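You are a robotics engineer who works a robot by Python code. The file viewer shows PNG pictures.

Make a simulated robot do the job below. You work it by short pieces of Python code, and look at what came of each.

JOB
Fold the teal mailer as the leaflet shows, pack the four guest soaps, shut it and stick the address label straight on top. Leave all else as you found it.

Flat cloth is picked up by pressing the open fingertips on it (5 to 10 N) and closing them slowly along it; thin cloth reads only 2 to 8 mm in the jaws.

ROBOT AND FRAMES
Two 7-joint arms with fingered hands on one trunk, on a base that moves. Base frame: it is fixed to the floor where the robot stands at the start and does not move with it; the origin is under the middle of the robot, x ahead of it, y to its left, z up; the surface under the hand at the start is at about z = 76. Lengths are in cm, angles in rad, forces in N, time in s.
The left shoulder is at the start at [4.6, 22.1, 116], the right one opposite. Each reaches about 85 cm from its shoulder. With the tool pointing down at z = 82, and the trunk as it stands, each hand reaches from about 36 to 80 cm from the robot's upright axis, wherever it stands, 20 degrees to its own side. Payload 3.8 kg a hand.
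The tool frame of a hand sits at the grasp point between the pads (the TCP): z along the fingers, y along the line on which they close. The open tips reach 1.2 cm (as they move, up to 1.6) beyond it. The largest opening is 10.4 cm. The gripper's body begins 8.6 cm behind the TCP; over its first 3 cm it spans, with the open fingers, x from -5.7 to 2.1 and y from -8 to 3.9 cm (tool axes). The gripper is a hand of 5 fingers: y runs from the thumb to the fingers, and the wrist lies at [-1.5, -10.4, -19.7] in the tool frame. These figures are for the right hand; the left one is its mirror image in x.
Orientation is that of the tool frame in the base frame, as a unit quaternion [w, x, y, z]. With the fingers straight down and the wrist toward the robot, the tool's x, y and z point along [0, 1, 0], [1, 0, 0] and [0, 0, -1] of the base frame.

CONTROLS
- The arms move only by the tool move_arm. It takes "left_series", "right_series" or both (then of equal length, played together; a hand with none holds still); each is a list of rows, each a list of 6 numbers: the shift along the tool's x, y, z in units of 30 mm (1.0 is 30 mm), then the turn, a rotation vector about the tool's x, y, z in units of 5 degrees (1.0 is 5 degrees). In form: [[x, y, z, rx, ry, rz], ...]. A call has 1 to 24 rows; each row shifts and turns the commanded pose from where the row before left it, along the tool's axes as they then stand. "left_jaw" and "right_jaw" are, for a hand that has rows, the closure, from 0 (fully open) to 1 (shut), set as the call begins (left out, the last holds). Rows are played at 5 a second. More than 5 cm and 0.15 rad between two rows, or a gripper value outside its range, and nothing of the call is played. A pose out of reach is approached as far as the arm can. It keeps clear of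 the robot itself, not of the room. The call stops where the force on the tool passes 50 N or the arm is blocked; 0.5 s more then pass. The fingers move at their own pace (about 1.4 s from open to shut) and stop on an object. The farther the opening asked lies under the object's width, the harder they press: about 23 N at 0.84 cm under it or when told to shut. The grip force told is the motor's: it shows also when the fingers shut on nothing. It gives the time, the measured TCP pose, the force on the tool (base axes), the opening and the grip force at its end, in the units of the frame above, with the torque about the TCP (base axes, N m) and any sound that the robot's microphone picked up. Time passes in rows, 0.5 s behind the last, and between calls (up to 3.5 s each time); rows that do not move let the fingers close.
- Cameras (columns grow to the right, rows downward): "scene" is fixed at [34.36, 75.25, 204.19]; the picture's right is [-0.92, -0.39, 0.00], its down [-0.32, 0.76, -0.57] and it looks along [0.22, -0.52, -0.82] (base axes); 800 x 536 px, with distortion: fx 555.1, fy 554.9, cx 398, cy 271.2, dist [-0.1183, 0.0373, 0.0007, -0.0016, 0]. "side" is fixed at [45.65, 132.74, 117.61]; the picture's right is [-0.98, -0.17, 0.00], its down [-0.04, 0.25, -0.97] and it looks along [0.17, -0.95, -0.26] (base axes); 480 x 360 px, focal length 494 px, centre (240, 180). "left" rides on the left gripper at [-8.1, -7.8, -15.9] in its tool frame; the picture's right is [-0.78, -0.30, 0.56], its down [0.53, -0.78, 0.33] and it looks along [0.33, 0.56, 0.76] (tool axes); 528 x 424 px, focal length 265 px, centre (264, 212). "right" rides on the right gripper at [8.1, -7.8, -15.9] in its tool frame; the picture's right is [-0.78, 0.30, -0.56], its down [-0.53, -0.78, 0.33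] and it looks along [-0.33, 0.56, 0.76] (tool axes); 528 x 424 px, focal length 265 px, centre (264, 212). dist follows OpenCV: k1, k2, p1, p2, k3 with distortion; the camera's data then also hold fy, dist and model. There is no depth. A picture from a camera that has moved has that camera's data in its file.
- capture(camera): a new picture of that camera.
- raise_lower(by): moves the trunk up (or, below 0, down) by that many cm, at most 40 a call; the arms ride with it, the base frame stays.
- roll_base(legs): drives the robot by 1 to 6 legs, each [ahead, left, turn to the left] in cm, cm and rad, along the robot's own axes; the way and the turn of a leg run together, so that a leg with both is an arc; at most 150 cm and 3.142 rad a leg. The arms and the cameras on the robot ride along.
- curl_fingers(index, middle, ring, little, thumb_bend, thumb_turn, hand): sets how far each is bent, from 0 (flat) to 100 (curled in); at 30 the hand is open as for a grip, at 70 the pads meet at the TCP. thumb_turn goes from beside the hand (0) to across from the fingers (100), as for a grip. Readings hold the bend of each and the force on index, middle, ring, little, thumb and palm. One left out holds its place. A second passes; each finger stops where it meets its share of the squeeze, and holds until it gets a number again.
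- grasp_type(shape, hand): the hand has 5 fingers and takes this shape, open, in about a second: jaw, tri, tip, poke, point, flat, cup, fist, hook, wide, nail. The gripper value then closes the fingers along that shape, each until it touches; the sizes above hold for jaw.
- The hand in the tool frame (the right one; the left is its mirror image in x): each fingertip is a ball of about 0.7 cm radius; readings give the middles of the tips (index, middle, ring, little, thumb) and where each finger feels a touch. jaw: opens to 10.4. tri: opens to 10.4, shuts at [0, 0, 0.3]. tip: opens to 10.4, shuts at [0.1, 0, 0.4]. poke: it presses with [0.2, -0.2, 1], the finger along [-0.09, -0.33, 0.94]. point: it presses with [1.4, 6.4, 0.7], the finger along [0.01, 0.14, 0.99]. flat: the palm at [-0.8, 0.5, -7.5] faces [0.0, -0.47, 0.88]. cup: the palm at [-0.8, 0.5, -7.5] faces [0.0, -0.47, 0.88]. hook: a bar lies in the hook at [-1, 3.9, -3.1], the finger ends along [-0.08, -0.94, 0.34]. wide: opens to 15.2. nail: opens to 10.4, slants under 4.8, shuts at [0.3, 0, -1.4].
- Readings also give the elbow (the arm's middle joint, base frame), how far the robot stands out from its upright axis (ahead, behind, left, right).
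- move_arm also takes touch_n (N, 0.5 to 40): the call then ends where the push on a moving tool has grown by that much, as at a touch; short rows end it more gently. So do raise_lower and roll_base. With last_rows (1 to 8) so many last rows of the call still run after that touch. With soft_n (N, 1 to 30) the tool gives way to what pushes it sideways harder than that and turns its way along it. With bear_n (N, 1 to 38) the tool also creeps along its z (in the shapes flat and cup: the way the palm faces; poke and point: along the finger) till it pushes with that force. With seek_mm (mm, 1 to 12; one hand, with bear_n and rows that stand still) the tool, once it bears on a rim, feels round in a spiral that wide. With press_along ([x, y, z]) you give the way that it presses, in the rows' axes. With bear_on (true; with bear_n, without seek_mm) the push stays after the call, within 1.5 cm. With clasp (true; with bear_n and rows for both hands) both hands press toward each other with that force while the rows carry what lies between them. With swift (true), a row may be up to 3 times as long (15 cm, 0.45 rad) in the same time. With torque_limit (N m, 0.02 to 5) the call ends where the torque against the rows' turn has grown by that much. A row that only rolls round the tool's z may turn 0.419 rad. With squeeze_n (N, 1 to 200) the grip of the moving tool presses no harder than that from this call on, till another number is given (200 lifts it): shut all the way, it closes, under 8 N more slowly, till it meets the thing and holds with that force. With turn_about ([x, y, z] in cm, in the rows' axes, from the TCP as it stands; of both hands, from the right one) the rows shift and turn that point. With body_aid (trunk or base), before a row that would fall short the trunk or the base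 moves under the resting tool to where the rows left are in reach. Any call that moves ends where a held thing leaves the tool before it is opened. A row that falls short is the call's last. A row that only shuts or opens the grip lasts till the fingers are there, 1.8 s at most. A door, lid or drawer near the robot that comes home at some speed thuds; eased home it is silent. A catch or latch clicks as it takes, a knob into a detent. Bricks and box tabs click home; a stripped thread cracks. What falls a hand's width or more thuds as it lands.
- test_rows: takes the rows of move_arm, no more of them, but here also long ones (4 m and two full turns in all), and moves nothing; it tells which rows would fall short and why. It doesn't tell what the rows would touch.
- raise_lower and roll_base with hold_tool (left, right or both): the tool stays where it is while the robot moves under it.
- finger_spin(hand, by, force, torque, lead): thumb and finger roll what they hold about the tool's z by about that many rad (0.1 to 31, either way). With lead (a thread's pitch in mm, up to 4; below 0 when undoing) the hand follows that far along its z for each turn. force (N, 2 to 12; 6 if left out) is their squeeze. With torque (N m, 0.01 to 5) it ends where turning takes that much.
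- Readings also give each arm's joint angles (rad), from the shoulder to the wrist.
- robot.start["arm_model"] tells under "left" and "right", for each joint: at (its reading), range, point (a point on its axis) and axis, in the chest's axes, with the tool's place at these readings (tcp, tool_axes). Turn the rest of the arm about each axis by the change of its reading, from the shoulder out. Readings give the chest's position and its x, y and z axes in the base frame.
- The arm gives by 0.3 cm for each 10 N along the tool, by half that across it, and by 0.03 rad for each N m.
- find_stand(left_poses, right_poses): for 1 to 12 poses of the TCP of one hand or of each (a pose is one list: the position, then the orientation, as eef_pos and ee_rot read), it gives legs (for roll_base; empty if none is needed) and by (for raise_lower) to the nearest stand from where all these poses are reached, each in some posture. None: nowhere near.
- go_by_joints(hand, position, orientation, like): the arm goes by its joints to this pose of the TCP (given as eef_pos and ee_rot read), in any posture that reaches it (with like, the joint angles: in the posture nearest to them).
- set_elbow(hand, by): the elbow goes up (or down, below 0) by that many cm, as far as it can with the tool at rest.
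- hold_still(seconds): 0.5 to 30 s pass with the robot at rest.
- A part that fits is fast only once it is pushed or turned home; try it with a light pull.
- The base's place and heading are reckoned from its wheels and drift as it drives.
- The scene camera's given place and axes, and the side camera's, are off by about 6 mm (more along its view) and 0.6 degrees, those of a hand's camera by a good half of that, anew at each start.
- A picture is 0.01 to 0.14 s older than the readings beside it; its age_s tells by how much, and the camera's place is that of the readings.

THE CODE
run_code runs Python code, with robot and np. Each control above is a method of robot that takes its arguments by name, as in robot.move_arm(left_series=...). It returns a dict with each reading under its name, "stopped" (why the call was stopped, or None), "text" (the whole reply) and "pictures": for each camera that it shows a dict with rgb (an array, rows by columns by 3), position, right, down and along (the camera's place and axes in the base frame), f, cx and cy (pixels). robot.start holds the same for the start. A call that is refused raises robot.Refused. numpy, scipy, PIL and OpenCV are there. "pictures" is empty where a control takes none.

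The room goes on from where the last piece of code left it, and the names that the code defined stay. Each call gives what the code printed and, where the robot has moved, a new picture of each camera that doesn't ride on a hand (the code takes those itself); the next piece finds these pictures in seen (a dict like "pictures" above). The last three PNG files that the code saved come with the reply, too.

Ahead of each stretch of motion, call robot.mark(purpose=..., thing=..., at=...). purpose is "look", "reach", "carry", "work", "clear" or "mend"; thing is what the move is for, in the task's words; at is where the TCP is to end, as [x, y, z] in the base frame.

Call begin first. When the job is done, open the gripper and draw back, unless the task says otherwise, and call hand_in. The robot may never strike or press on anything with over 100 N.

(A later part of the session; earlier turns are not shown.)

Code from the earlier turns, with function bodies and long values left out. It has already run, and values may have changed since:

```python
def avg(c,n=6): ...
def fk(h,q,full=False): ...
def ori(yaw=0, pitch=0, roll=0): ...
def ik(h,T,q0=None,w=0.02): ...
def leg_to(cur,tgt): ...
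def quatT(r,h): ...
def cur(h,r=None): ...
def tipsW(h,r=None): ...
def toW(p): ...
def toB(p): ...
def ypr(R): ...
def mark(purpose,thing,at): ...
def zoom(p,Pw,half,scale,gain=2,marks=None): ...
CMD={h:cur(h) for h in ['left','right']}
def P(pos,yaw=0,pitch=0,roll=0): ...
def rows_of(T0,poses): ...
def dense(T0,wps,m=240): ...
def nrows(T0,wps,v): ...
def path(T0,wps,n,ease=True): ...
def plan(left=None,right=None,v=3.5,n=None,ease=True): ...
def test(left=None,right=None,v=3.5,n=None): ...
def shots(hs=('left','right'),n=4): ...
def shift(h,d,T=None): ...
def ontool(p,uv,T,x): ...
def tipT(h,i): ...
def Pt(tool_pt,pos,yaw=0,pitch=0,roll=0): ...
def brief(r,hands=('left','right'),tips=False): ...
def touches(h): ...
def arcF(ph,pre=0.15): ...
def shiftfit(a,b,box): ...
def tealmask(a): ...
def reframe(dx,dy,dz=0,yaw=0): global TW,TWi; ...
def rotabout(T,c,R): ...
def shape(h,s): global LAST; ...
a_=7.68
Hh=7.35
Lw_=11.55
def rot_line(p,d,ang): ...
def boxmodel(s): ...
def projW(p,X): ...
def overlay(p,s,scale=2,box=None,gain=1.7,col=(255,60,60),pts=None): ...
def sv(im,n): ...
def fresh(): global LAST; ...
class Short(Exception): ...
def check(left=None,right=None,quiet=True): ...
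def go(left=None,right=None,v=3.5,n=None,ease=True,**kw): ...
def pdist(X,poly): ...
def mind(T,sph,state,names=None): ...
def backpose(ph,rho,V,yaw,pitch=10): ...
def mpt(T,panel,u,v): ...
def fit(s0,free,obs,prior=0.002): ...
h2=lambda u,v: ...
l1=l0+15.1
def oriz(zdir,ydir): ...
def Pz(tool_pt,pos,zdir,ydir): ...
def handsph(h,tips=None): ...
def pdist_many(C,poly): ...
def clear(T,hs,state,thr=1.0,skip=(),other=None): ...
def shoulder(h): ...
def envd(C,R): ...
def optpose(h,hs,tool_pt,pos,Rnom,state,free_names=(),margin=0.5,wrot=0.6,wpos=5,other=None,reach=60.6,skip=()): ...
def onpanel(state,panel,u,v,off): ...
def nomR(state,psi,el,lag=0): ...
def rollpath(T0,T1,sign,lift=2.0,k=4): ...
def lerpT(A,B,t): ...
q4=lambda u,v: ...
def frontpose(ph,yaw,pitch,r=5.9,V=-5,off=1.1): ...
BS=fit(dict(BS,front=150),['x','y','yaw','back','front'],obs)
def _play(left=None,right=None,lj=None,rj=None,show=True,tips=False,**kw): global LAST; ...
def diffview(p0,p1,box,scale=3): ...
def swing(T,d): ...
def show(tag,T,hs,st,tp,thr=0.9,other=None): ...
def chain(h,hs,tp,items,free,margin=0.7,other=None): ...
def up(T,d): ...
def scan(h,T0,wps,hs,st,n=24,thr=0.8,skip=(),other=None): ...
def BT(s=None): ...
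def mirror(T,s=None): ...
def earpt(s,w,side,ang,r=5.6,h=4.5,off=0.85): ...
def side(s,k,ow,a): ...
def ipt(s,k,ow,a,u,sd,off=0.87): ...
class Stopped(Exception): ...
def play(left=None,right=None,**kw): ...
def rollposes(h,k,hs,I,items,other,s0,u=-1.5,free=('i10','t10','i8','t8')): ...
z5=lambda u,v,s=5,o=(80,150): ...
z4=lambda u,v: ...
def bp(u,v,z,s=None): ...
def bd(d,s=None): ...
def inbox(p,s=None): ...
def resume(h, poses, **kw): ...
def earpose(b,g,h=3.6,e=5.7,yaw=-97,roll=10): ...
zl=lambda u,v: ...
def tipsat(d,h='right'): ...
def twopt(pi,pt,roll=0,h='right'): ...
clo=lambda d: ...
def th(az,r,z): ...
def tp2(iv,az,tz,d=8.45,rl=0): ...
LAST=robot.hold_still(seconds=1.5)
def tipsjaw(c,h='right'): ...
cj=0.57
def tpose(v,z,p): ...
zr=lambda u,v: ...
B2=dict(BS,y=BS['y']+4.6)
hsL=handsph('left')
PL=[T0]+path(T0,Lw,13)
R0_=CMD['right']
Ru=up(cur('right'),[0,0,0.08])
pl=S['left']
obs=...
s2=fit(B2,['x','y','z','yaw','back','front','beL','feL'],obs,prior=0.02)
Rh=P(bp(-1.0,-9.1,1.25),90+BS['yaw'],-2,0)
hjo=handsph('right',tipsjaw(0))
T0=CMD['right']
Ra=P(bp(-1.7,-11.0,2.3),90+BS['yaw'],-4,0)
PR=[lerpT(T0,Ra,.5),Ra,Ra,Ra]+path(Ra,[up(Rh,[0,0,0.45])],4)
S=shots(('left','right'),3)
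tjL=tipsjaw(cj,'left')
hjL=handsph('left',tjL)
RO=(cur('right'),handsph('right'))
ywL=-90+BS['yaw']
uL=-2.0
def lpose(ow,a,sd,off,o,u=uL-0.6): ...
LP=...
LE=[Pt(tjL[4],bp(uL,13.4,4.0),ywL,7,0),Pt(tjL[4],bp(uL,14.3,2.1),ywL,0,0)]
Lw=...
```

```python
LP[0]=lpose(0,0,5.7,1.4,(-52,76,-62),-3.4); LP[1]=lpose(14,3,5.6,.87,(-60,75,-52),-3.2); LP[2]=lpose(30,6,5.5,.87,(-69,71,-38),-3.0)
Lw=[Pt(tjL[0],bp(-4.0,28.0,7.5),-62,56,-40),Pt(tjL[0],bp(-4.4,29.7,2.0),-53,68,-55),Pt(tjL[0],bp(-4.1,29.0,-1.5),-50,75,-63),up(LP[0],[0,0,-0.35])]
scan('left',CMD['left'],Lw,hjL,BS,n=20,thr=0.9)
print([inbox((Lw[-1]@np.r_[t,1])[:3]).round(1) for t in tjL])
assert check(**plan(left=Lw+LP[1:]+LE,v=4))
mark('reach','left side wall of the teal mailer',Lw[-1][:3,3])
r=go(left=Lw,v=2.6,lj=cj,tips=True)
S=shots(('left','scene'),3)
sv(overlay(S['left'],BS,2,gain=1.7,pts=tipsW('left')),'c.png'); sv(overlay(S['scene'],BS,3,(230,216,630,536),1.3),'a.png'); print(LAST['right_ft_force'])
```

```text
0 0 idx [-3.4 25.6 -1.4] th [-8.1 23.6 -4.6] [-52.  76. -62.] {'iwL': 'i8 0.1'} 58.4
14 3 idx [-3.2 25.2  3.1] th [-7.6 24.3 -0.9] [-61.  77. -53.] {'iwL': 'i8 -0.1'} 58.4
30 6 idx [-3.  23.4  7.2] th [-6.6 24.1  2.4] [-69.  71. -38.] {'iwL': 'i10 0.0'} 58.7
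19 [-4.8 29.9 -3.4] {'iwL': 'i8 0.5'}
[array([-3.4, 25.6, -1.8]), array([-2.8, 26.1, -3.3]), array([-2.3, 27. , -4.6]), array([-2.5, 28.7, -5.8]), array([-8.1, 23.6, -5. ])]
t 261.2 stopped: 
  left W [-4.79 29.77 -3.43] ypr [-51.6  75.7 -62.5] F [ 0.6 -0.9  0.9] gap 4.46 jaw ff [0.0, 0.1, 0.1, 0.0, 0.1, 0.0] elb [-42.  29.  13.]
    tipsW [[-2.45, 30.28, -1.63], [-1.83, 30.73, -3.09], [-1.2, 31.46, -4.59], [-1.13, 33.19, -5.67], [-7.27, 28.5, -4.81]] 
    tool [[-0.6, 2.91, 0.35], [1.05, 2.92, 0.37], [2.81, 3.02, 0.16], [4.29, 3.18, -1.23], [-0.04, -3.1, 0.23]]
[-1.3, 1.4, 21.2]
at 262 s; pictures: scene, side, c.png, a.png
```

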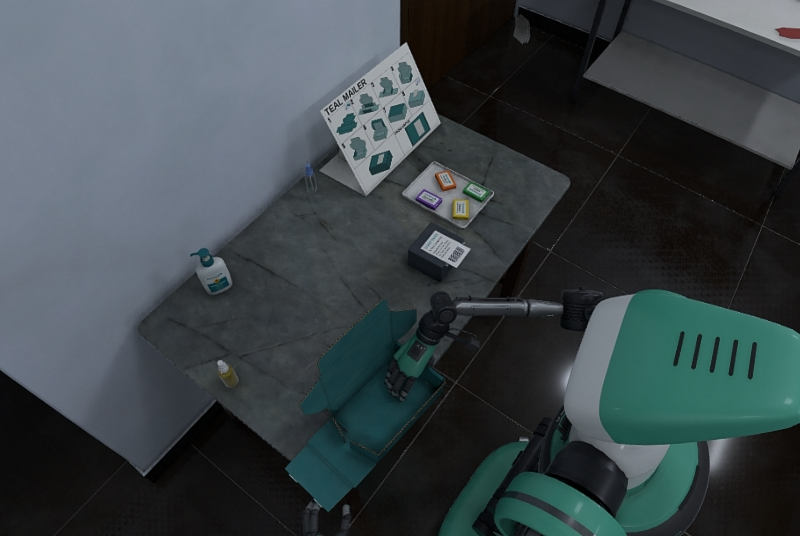

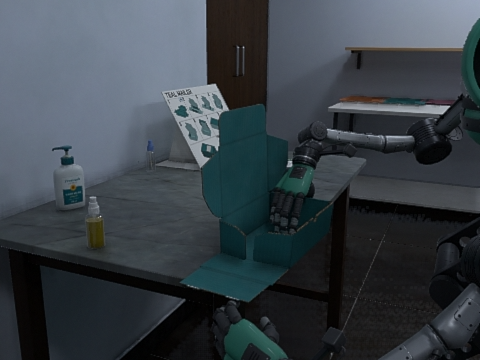

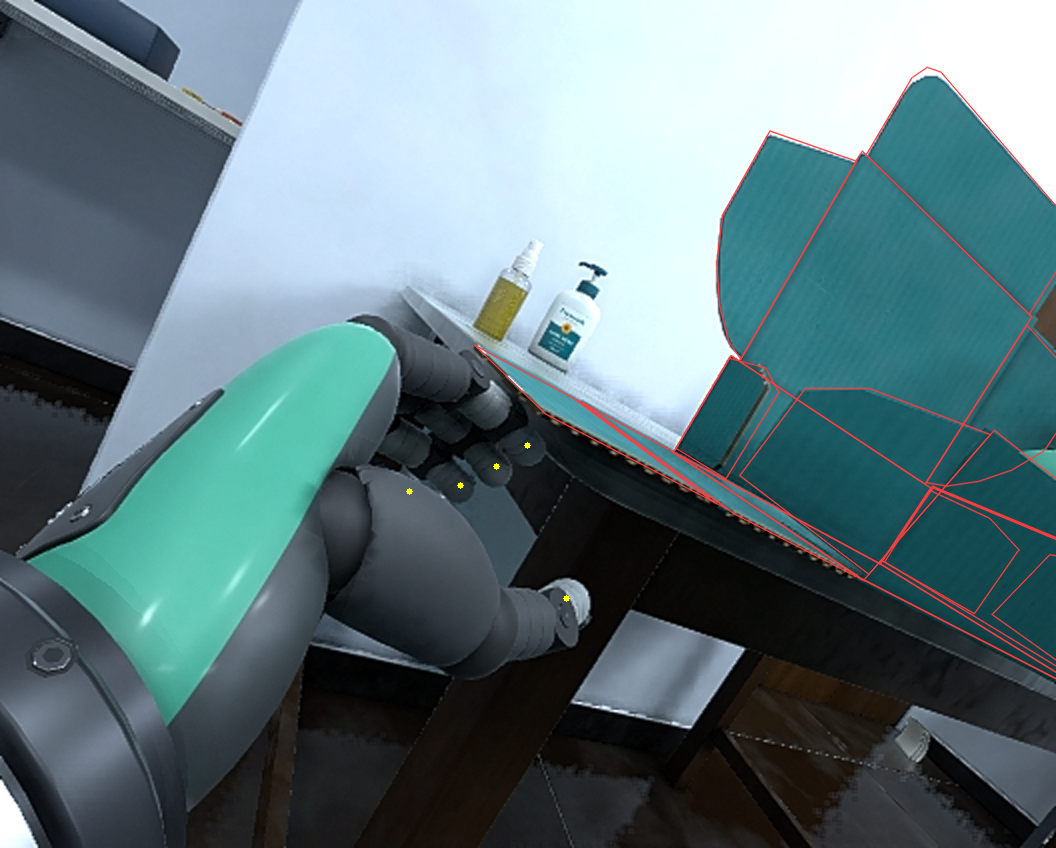

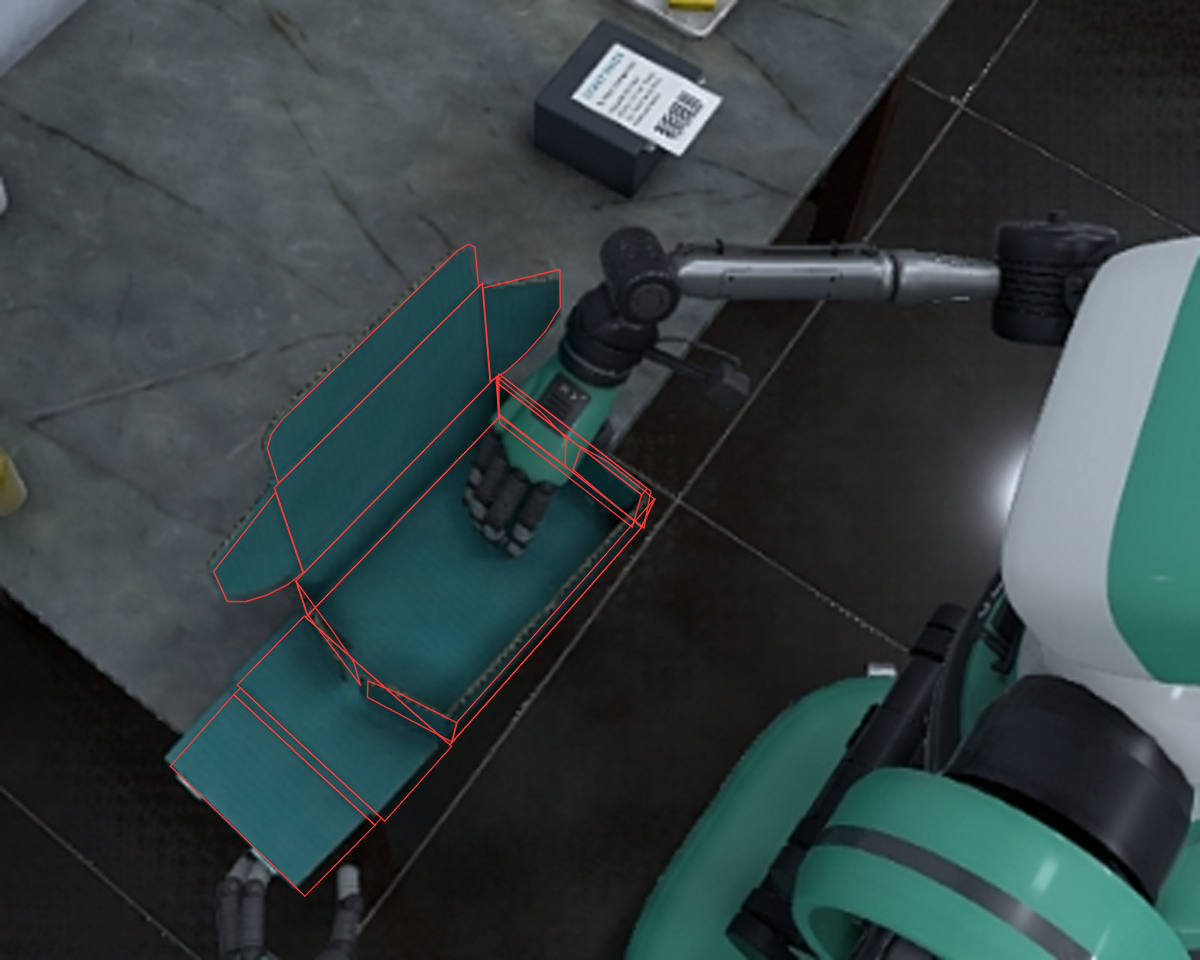

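```python
mark('work','left side wall of the teal mailer',LP[5][:3,3])
r=go(left=LP[0:3],v=2.0,tips=True)
S=shots(('left','right','side'),4); st=dict(side(BS,1,30,6),beL=80,feL=82)
sv(overlay(S['left'],st,2,gain=1.7,pts=tipsW('left')),'c.png'); sv(overlay(S['right'],st,4,(230,0,480,200),2.2),'b.png'); print(LAST['right_ft_force'])
```

```text
t 264.9 stopped: 
  left W [-3.64 29.02  4.73] ypr [-68.7  70.8 -38.2] F [-0.4  0.6 -0.9] gap 4.38 jaw ff [1.2, 0.0, 0.1, 0.1, 0.1, 0.0] elb [-37.  33.  16.]
    tipsW [[-2.09, 28.24, 7.17], [-0.88, 28.69, 6.15], [0.45, 29.39, 5.2], [1.42, 31.12, 4.76], [-5.69, 29.08, 2.39]] 
    tool [[-0.6, 2.91, 0.35], [1.05, 2.92, 0.37], [2.81, 3.02, 0.16], [4.29, 3.18, -1.23], [-0.04, -3.1, 0.23]]
     left_touch [[-1.09, 3.61, 0.66], None, None, None, None]
[-0.1, 1.5, 21.2]
at 266 s; pictures: scene, side, c.png, b.png
```

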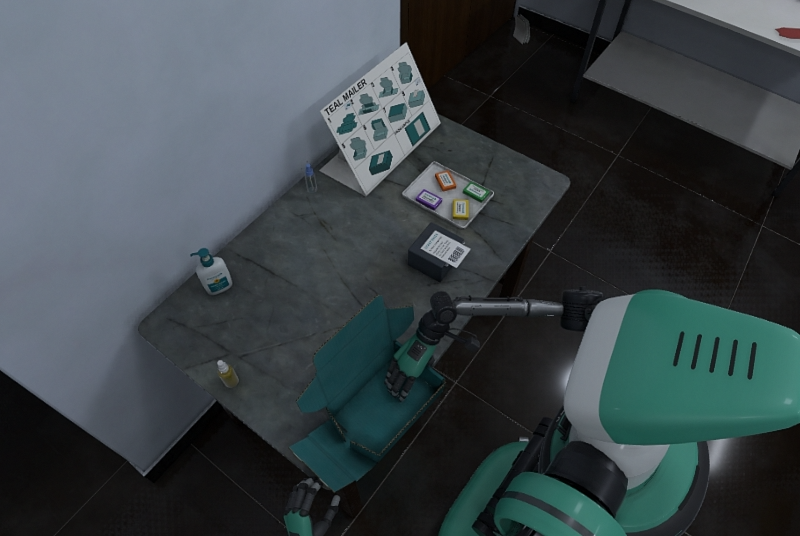

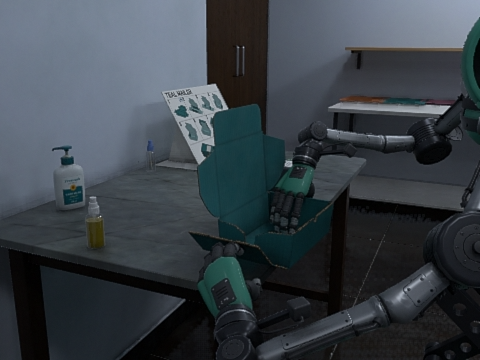

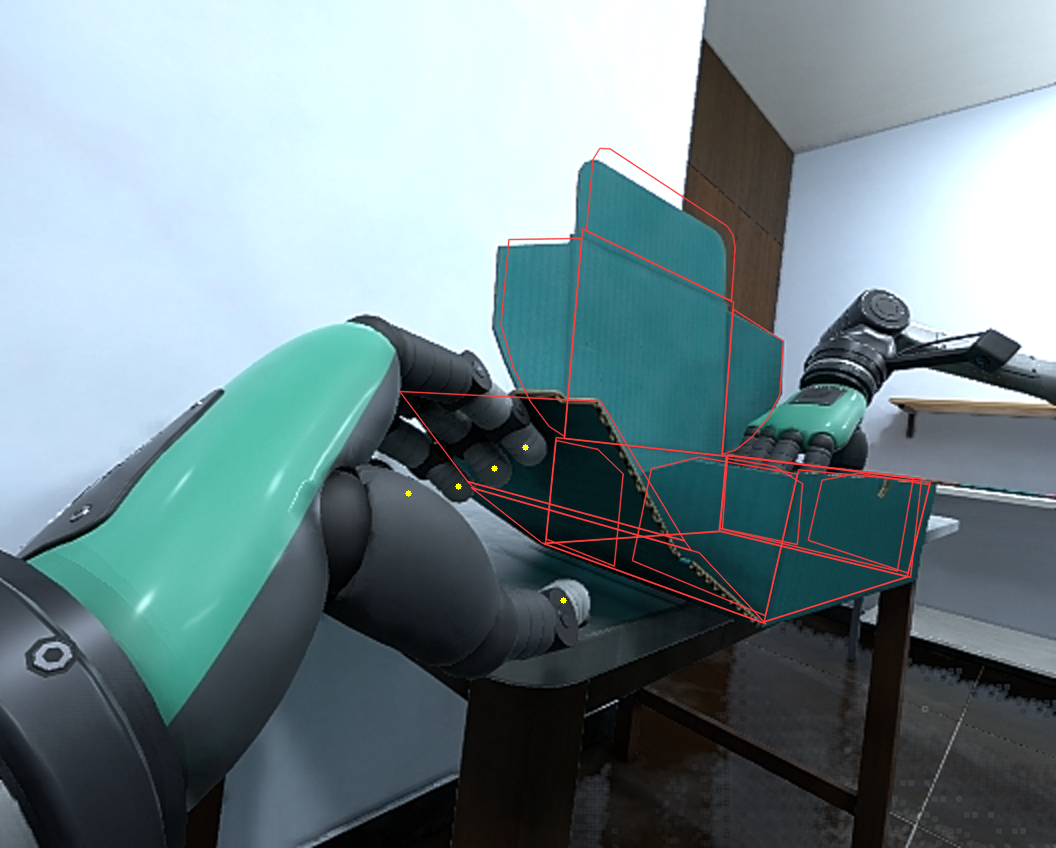

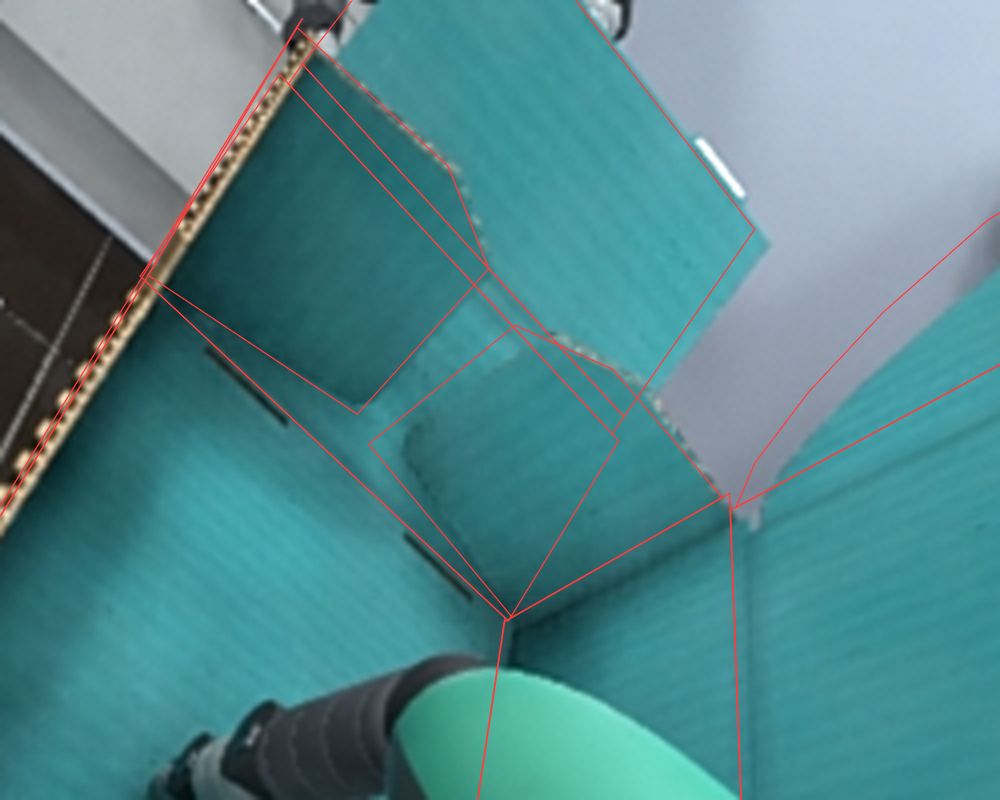

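```python
r=go(left=LP[3:6],v=1.6,tips=True,touch_n=4)
S=shots(('left','right'),4); st=dict(side(BS,1,86,10),beL=90,feL=90,back=85)
sv(overlay(S['left'],st,2,gain=1.7,pts=tipsW('left')),'c.png'); sv(overlay(S['right'],st,2,gain=2.2),'b.png'); print(LAST['right_ft_force'])
```

```text
t 274.5 stopped: 
  left W [-1.72 18.28 10.93] ypr [-92.7  57.1  -0.3] F [-0.2  0.8 -0.4] gap 4.36 jaw ff [1.2, 0.0, 0.1, 0.0, 0.0, 0.0] elb [-30.  32.  18.]
    tipsW [[-2.49, 16.27, 13.06], [-0.74, 16.33, 13.18], [1.02, 16.37, 13.36], [2.55, 17.38, 14.25], [-1.7, 19.77, 8.2]] 
    tool [[-0.69, 2.89, 0.56], [1.05, 2.92, 0.37], [2.81, 3.02, 0.16], [4.29, 3.18, -1.23], [-0.04, -3.1, 0.23]]
     left_touch [[-1.1, 3.08, 1.19], None, None, None, None]
[-0.8, 1.6, 21.4]
at 276 s; pictures: scene, side, c.png, b.png
```

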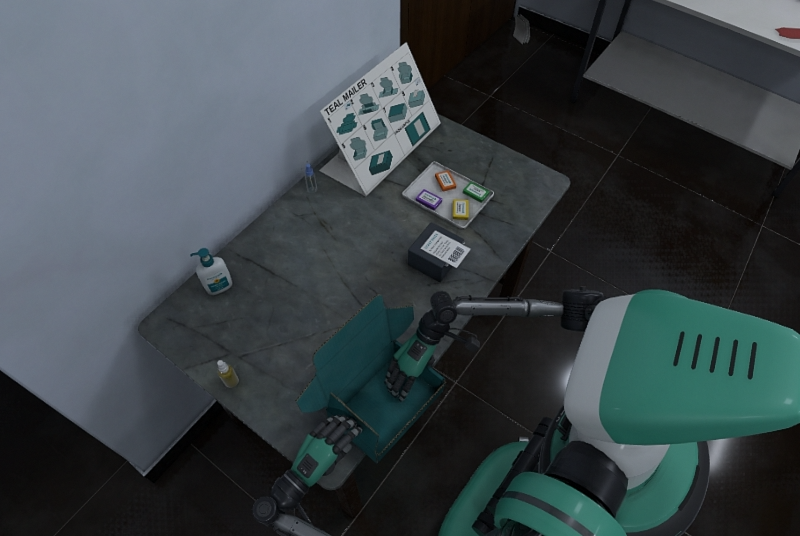

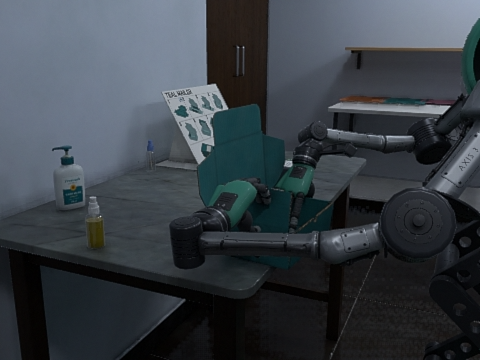

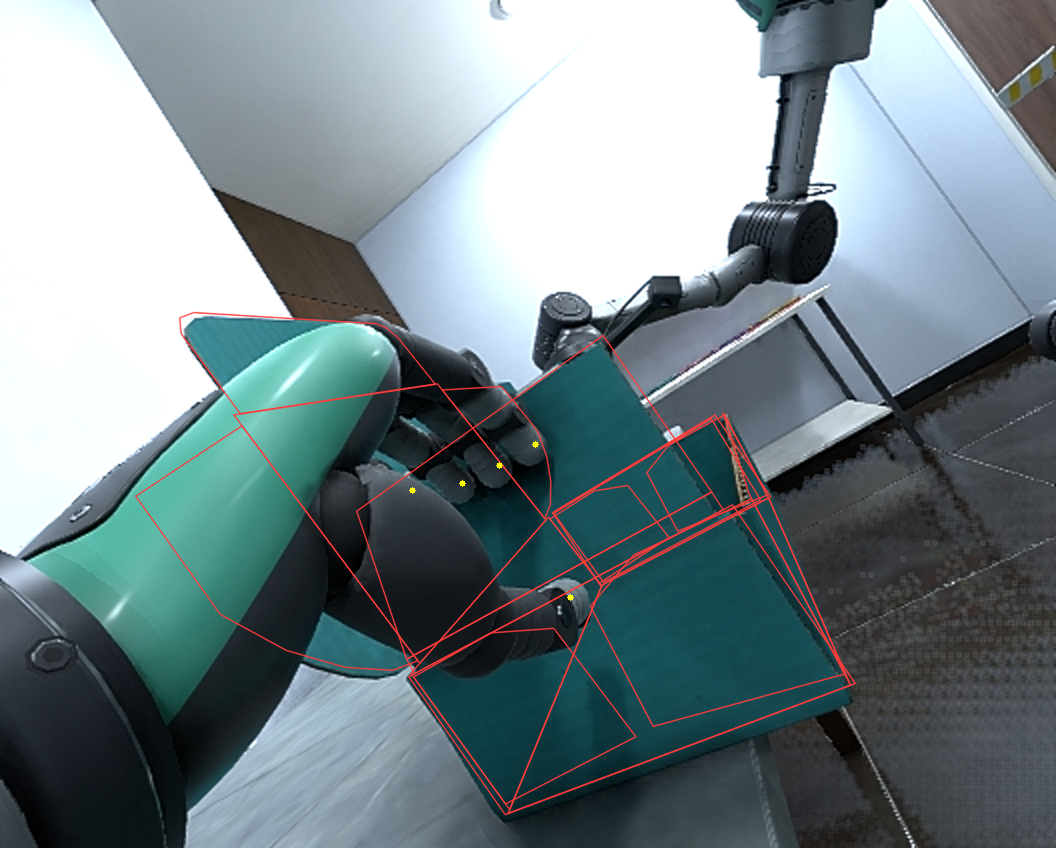

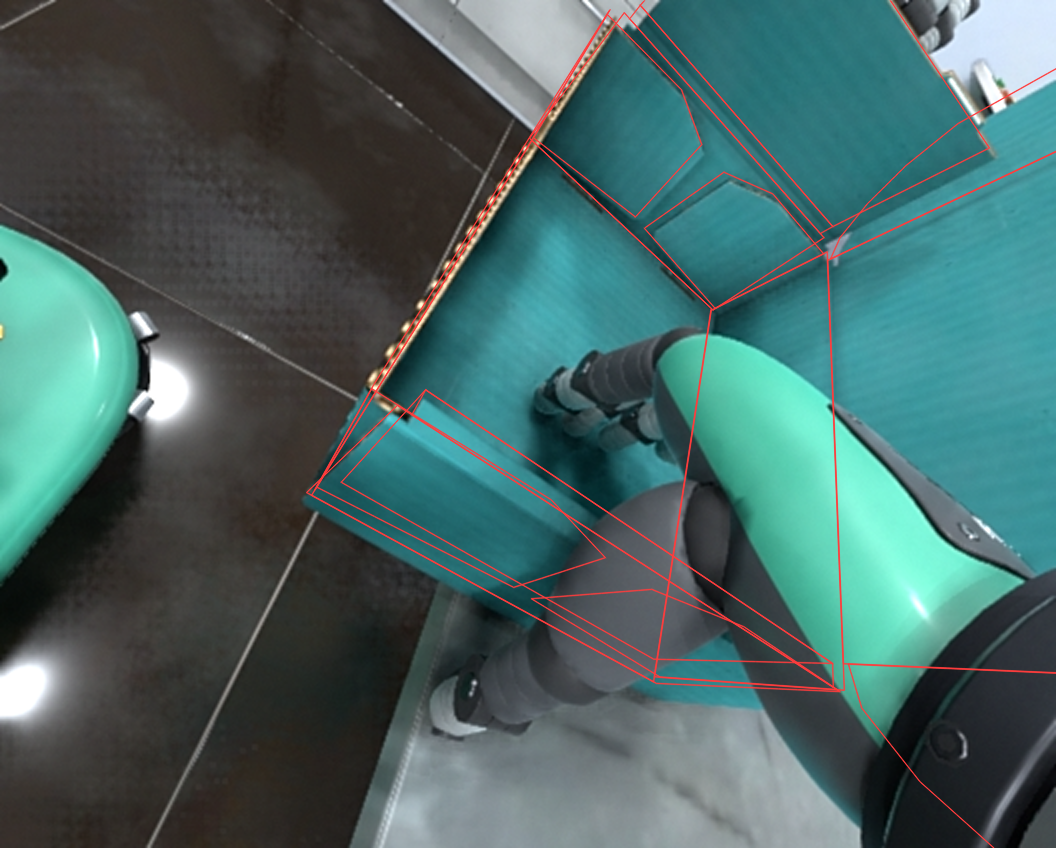

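```python
BS.update(back=84.5,front=83.5)
mark('work','left inner wall of the teal mailer',LE[-1][:3,3])
r=go(left=LP[6:],n=11,tips=True)
S=shots(('left','right'),3); st=dict(side(BS,1,90,58),beL=90,feL=90)
sv(overlay(S['left'],st,2,gain=1.7,pts=tipsW('left')),'c.png'); sv(overlay(S['right'],st,4,(230,0,480,200),2.4),'b.png'); print(LAST['right_ft_force'])
```

```text
t 278.4 stopped: 
  left W [-1.6  14.92  6.69] ypr [-92.8  13.3  -0.1] F [-1.   0.   3.1] gap 4.48 jaw ff [0.0, 3.0, 0.1, 0.1, 0.0, 0.1] elb [-32.  35.  19.]
    tipsW [[-2.41, 12.12, 7.03], [-0.6, 12.07, 6.99], [1.06, 11.81, 7.22], [2.55, 11.9, 8.61], [-1.49, 17.88, 5.75]] 
    tool [[-0.67, 2.84, 0.32], [1.14, 2.79, 0.35], [2.81, 3.02, 0.16], [4.29, 3.18, -1.23], [-0.04, -3.1, 0.23]]
     left_touch [None, [1.33, 2.65, 1.14], None, None, None]
[-0.4, 1.9, 20.5]
at 279 s; pictures: scene, side, c.png, b.png
```

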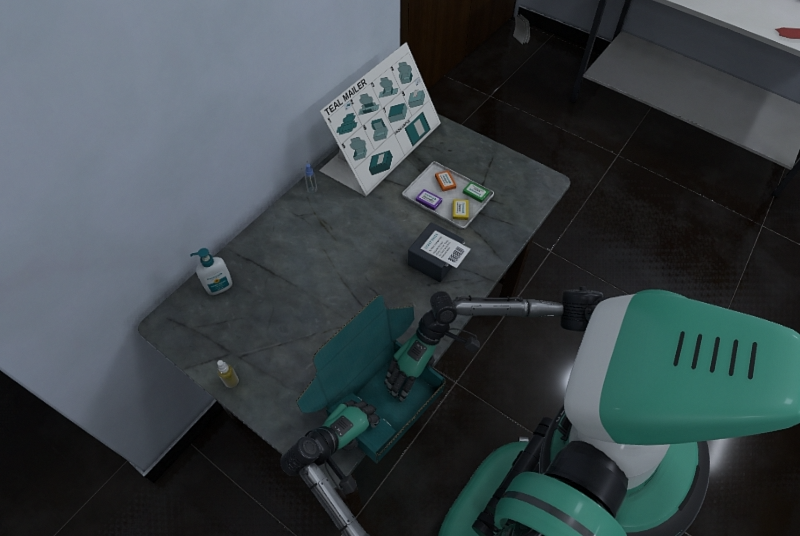

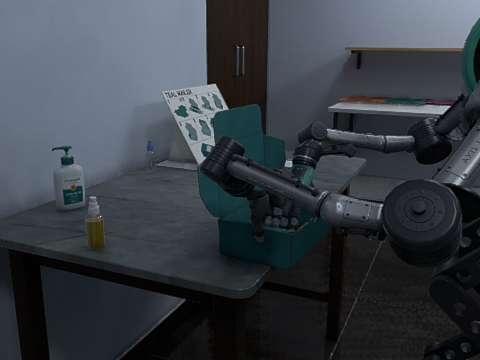

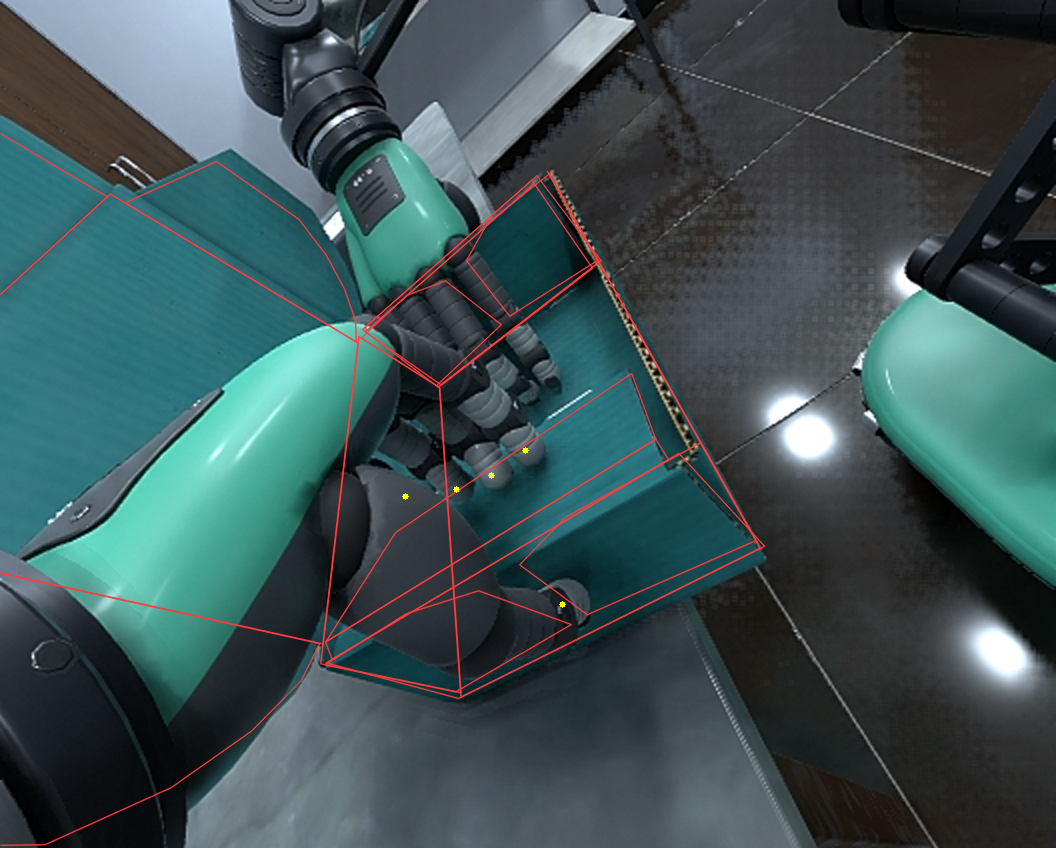

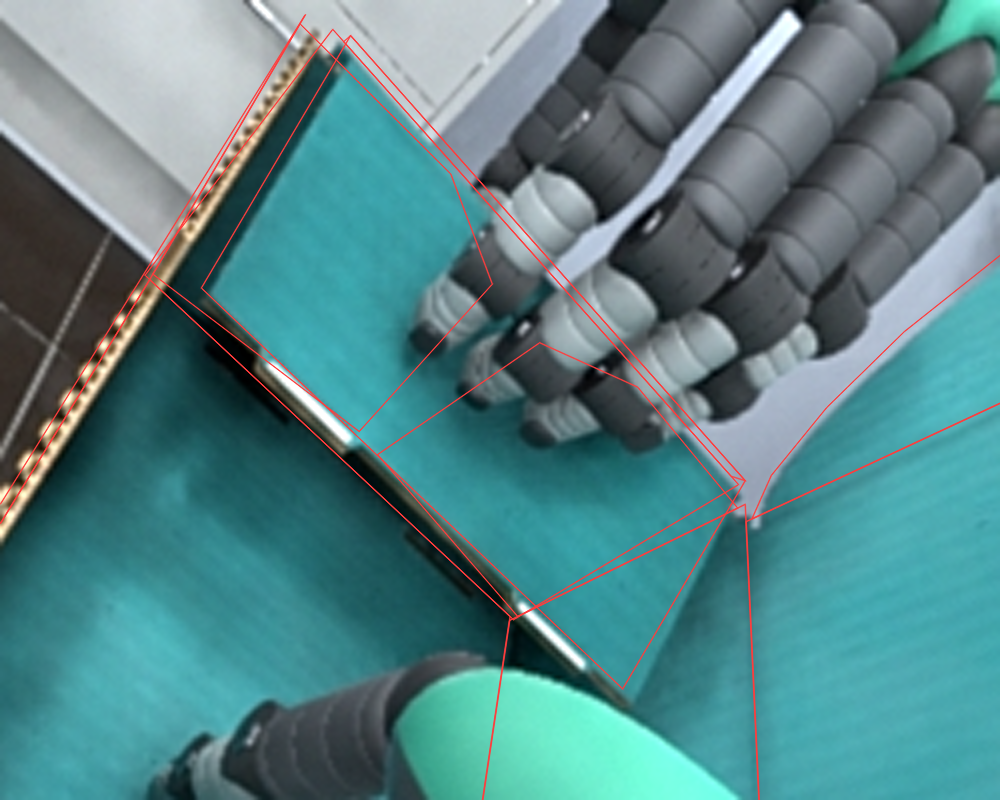

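```python
Te=P(bp(uL,11.55,2.45),ywL,0,0)
r=go(left=[LE[0],Te],n=7,tips=True)
r=play(left=[Te]*11,lj=1.0,squeeze_n=200,tips=True); print(LAST['left_gripper_force'],LAST['right_ft_force'])
sv(overlay(avg('right',5),None,6,(260,0,460,200),2.8),'b.png'); print([inbox(p).round(1) for p in tipsW('left')])
```

```text
t 283.3 stopped: 
  left W [-1.62 16.05  2.61] ypr [-92.9   0.4  -0.3] F [-0.7 -1.4  1.7] gap 4.38 jaw ff [0.5, 1.4, 0.0, 0.0, 0.0, 0.0] elb [-31.  35.  20.]
    tipsW [[-2.39, 13.14, 2.26], [-0.52, 12.99, 2.17], [1.03, 12.89, 2.46], [2.51, 12.67, 3.84], [-1.5, 19.15, 2.36]] 
    tool [[-0.62, 2.95, 0.37], [1.26, 3.0, 0.45], [2.81, 3.02, 0.16], [4.29, 3.18, -1.23], [-0.04, -3.1, 0.23]]
     left_touch [[-0.57, 2.41, 0.65], [1.18, 2.4, 0.54], None, None, None]
   (left off plan by 0.51)
t 287.5 stopped: 
  left W [-1.58 16.72  2.4 ] ypr [-92.8  -0.1  -0.1] F [1.  8.6 0.1] gap 2.21 jaw ff [5.1, 1.7, 1.2, 0.0, 17.4, 0.1] elb [-31.  35.  20.]
    tipsW [[-2.29, 14.61, 2.17], [-0.53, 14.47, 2.12], [1.05, 14.42, 2.48], [2.49, 14.17, 3.62], [-1.54, 17.42, 2.29]] 
    tool [[-0.6, 2.14, 0.23], [1.16, 2.19, 0.27], [2.74, 2.17, -0.09], [4.19, 2.34, -1.23], [0.01, -0.7, 0.11]]
     left_mean force [1.19, 3.34, 0.31]
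     left_touch [[-0.57, 1.64, 0.44], [1.04, 1.55, 0.38], [2.7, 1.57, 0.02], None, [-0.02, -0.17, 0.06]]
23.2 [-1.7, -0.5, 22.9]
[array([-2.5,  9.9,  2. ]), array([-0.8,  9.8,  1.9]), array([0.8, 9.8, 2.3]), array([2.3, 9.6, 3.4]), array([-1.9, 12.7,  2.1])]
at 288 s; pictures: scene, side, b.png
```

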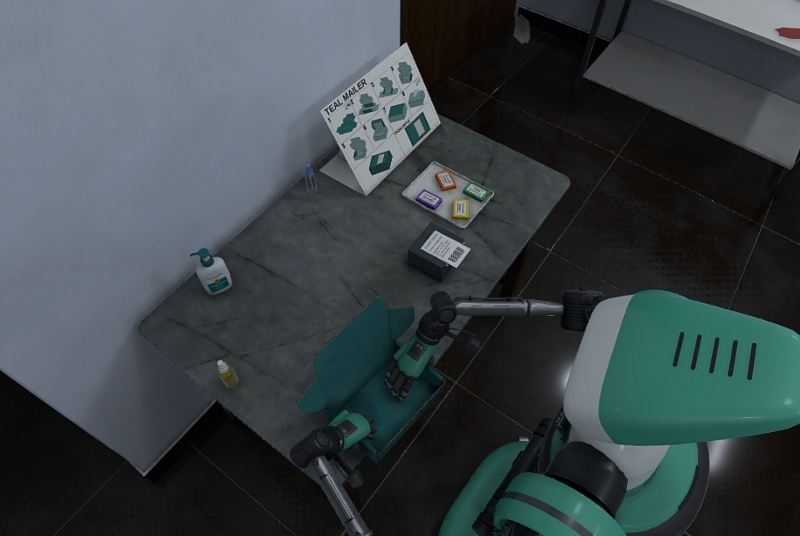

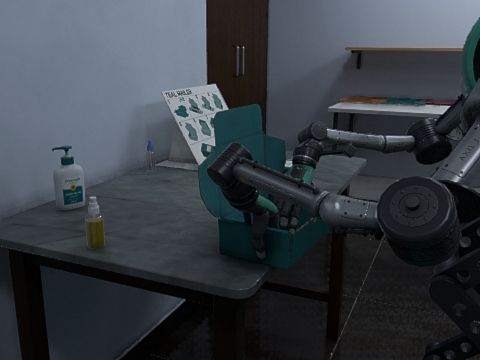

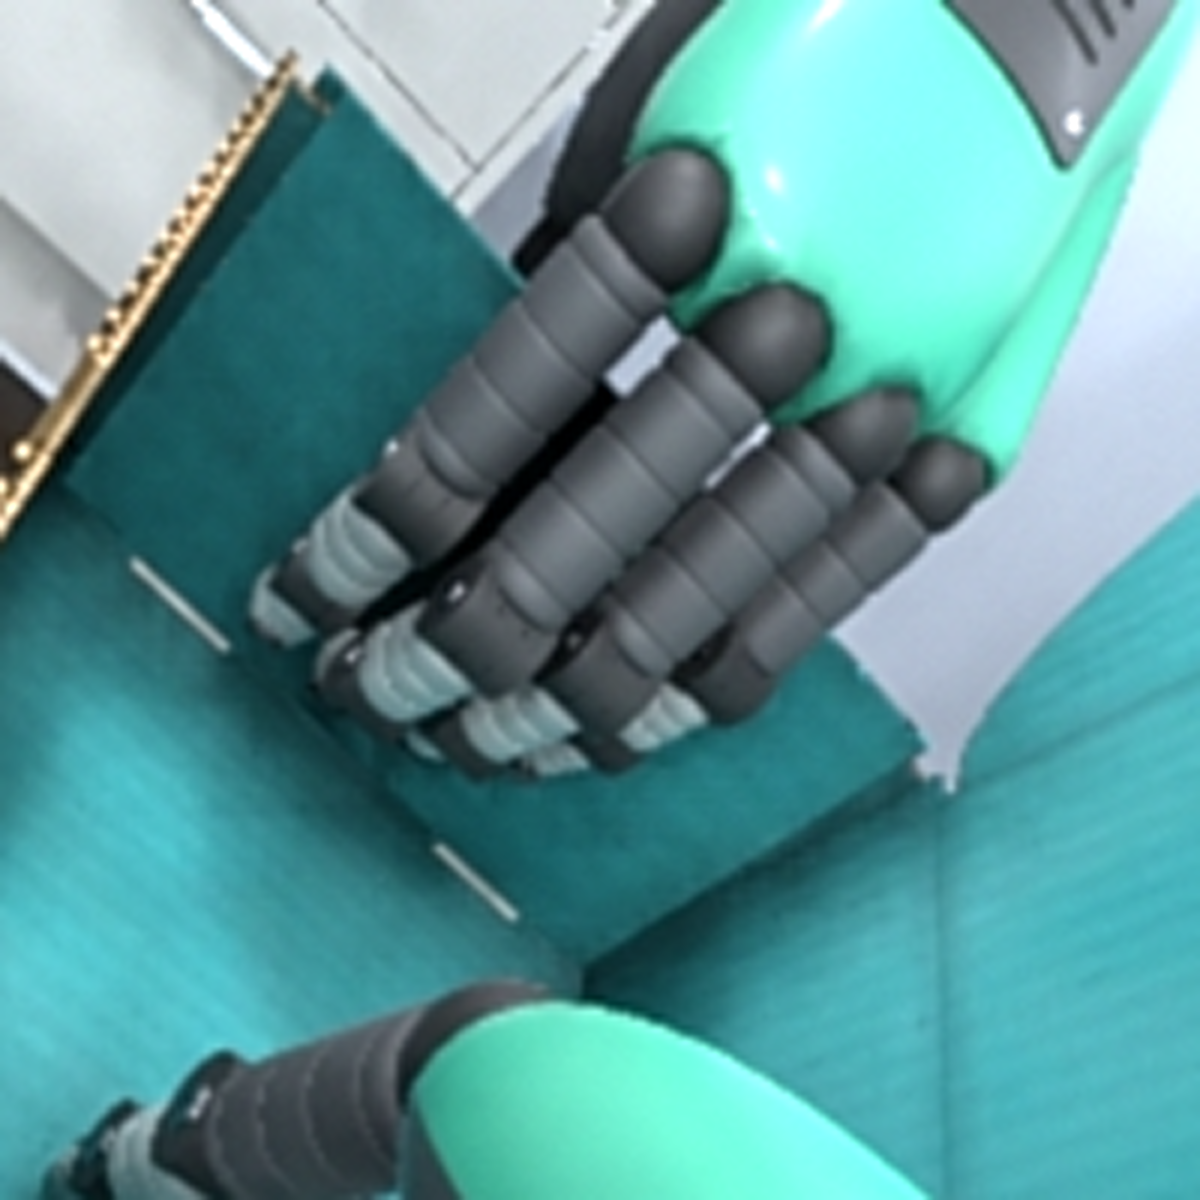

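```python
T1=up(Te,bd([0,0.75,0.05]))
r=play(left=path(Te,[T1],2,False)+[T1]*4,tips=True); print(LAST['left_gripper_force'],LAST['right_ft_force'])
sv(overlay(avg('right',5),None,6,(260,0,460,200),2.8),'b.png'); print([inbox(p).round(1) for p in tipsW('left')])
```

```text
(left off plan by 0.41)
t 291.9 stopped: 
  left W [-1.45 17.    2.34] ypr [-92.9   0.1  -0.3] F [ 1.6  2.6 -0.4] gap 1.24 jaw ff [7.3, 3.4, 2.7, 0.5, 16.2, 0.0] elb [-31.  35.  20.]
    tipsW [[-2.14, 15.33, 2.01], [-0.41, 15.1, 2.08], [1.11, 15.07, 2.36], [2.74, 14.97, 3.61], [-1.41, 17.19, 2.13]] 
    tool [[-0.6, 1.7, 0.34], [1.14, 1.85, 0.26], [2.66, 1.8, -0.03], [4.28, 1.82, -1.29], [0.03, -0.19, 0.21]]
     left_mean force [1.48, 2.93, 0.14]
     left_touch [[-0.68, 1.14, 0.32], [1.14, 1.24, 0.21], [2.67, 1.22, 0.03], [4.32, 1.3, -1.32], [0.04, 0.24, 0.26]]
22.7 [-2.1, -0.7, 23.2]
[array([-2.4, 10.6,  1.8]), array([-0.7, 10.4,  1.9]), array([ 0.8, 10.5,  2.2]), array([ 2.5, 10.4,  3.4]), array([-1.8, 12.5,  1.9])]
at 293 s; pictures: scene, side, b.png
```

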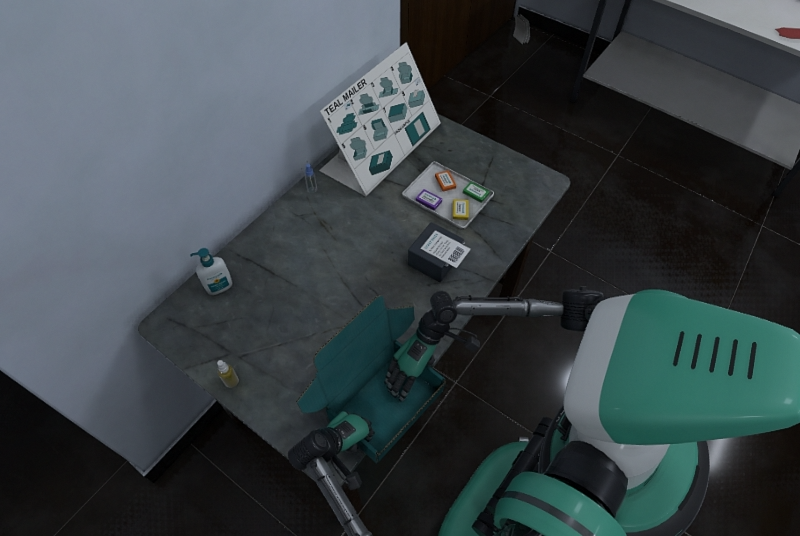

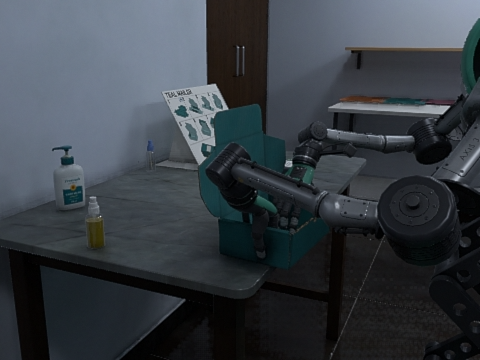

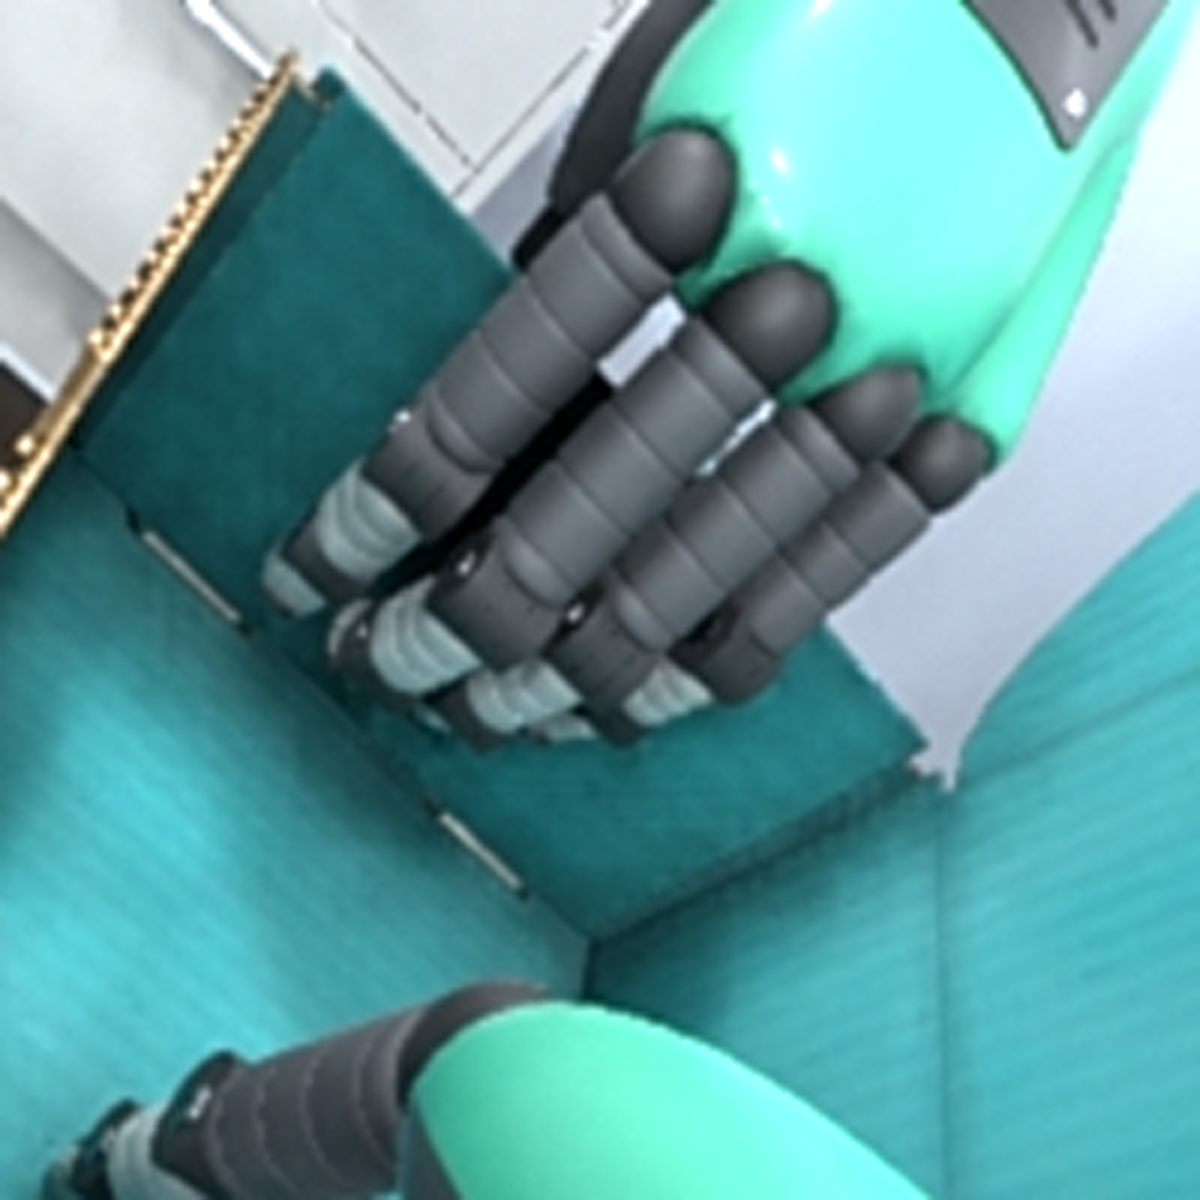

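```python
T0=CMD['left']; piv=(T0@[0,0.25,0.25,1])[:3]
T2=up(rot_line(piv,bd([1,0,0]),9)@T0,[0,0,-0.3]); print(ypr(T2[:3,:3]))
r=play(left=path(T0,[T2],3,False)+[T2]*5,bear_n=22,tips=True); print(LAST['left_gripper_force'],LAST['right_ft_force'])
sv(overlay(avg('right',5),None,6,(260,0,460,200),2.8),'b.png'); print([inbox(p).round(1) for p in tipsW('left')])
```

```text
[-9.27000000e+01 -9.00000000e+00  1.27222187e-14]
t 296.6 stopped: 
  left W [-1.43 16.9   2.32] ypr [-92.8  -8.4   0.3] F [-1.8  4.1 22.8] gap 1.12 jaw ff [11.9, 6.0, 1.8, 0.4, 24.5, 0.0] elb [-30.  35.  20.]
    tipsW [[-2.12, 15.41, 1.77], [-0.42, 15.36, 1.95], [1.19, 15.15, 2.15], [2.6, 14.98, 3.33], [-1.48, 17.2, 2.15]] 
    tool [[-0.62, 1.59, 0.32], [1.09, 1.53, 0.15], [2.7, 1.63, -0.06], [4.13, 1.56, -1.23], [-0.06, -0.27, 0.21]]
     left_mean force [-0.92, 4.26, 22.81]
     left_touch [[-0.64, 1.21, 0.28], [1.12, 1.25, 0.25], [2.68, 1.19, -0.01], [4.2, 1.0, -1.14], [-0.1, 0.2, 0.14]]
22.8 [-0.1, 0.9, 21.1]
[array([-2.4, 10.7,  1.6]), array([-0.7, 10.7,  1.8]), array([ 0.9, 10.6,  2. ]), array([ 2.3, 10.5,  3.1]), array([-1.8, 12.5,  2. ])]
at 297 s; pictures: scene, side, b.png
```

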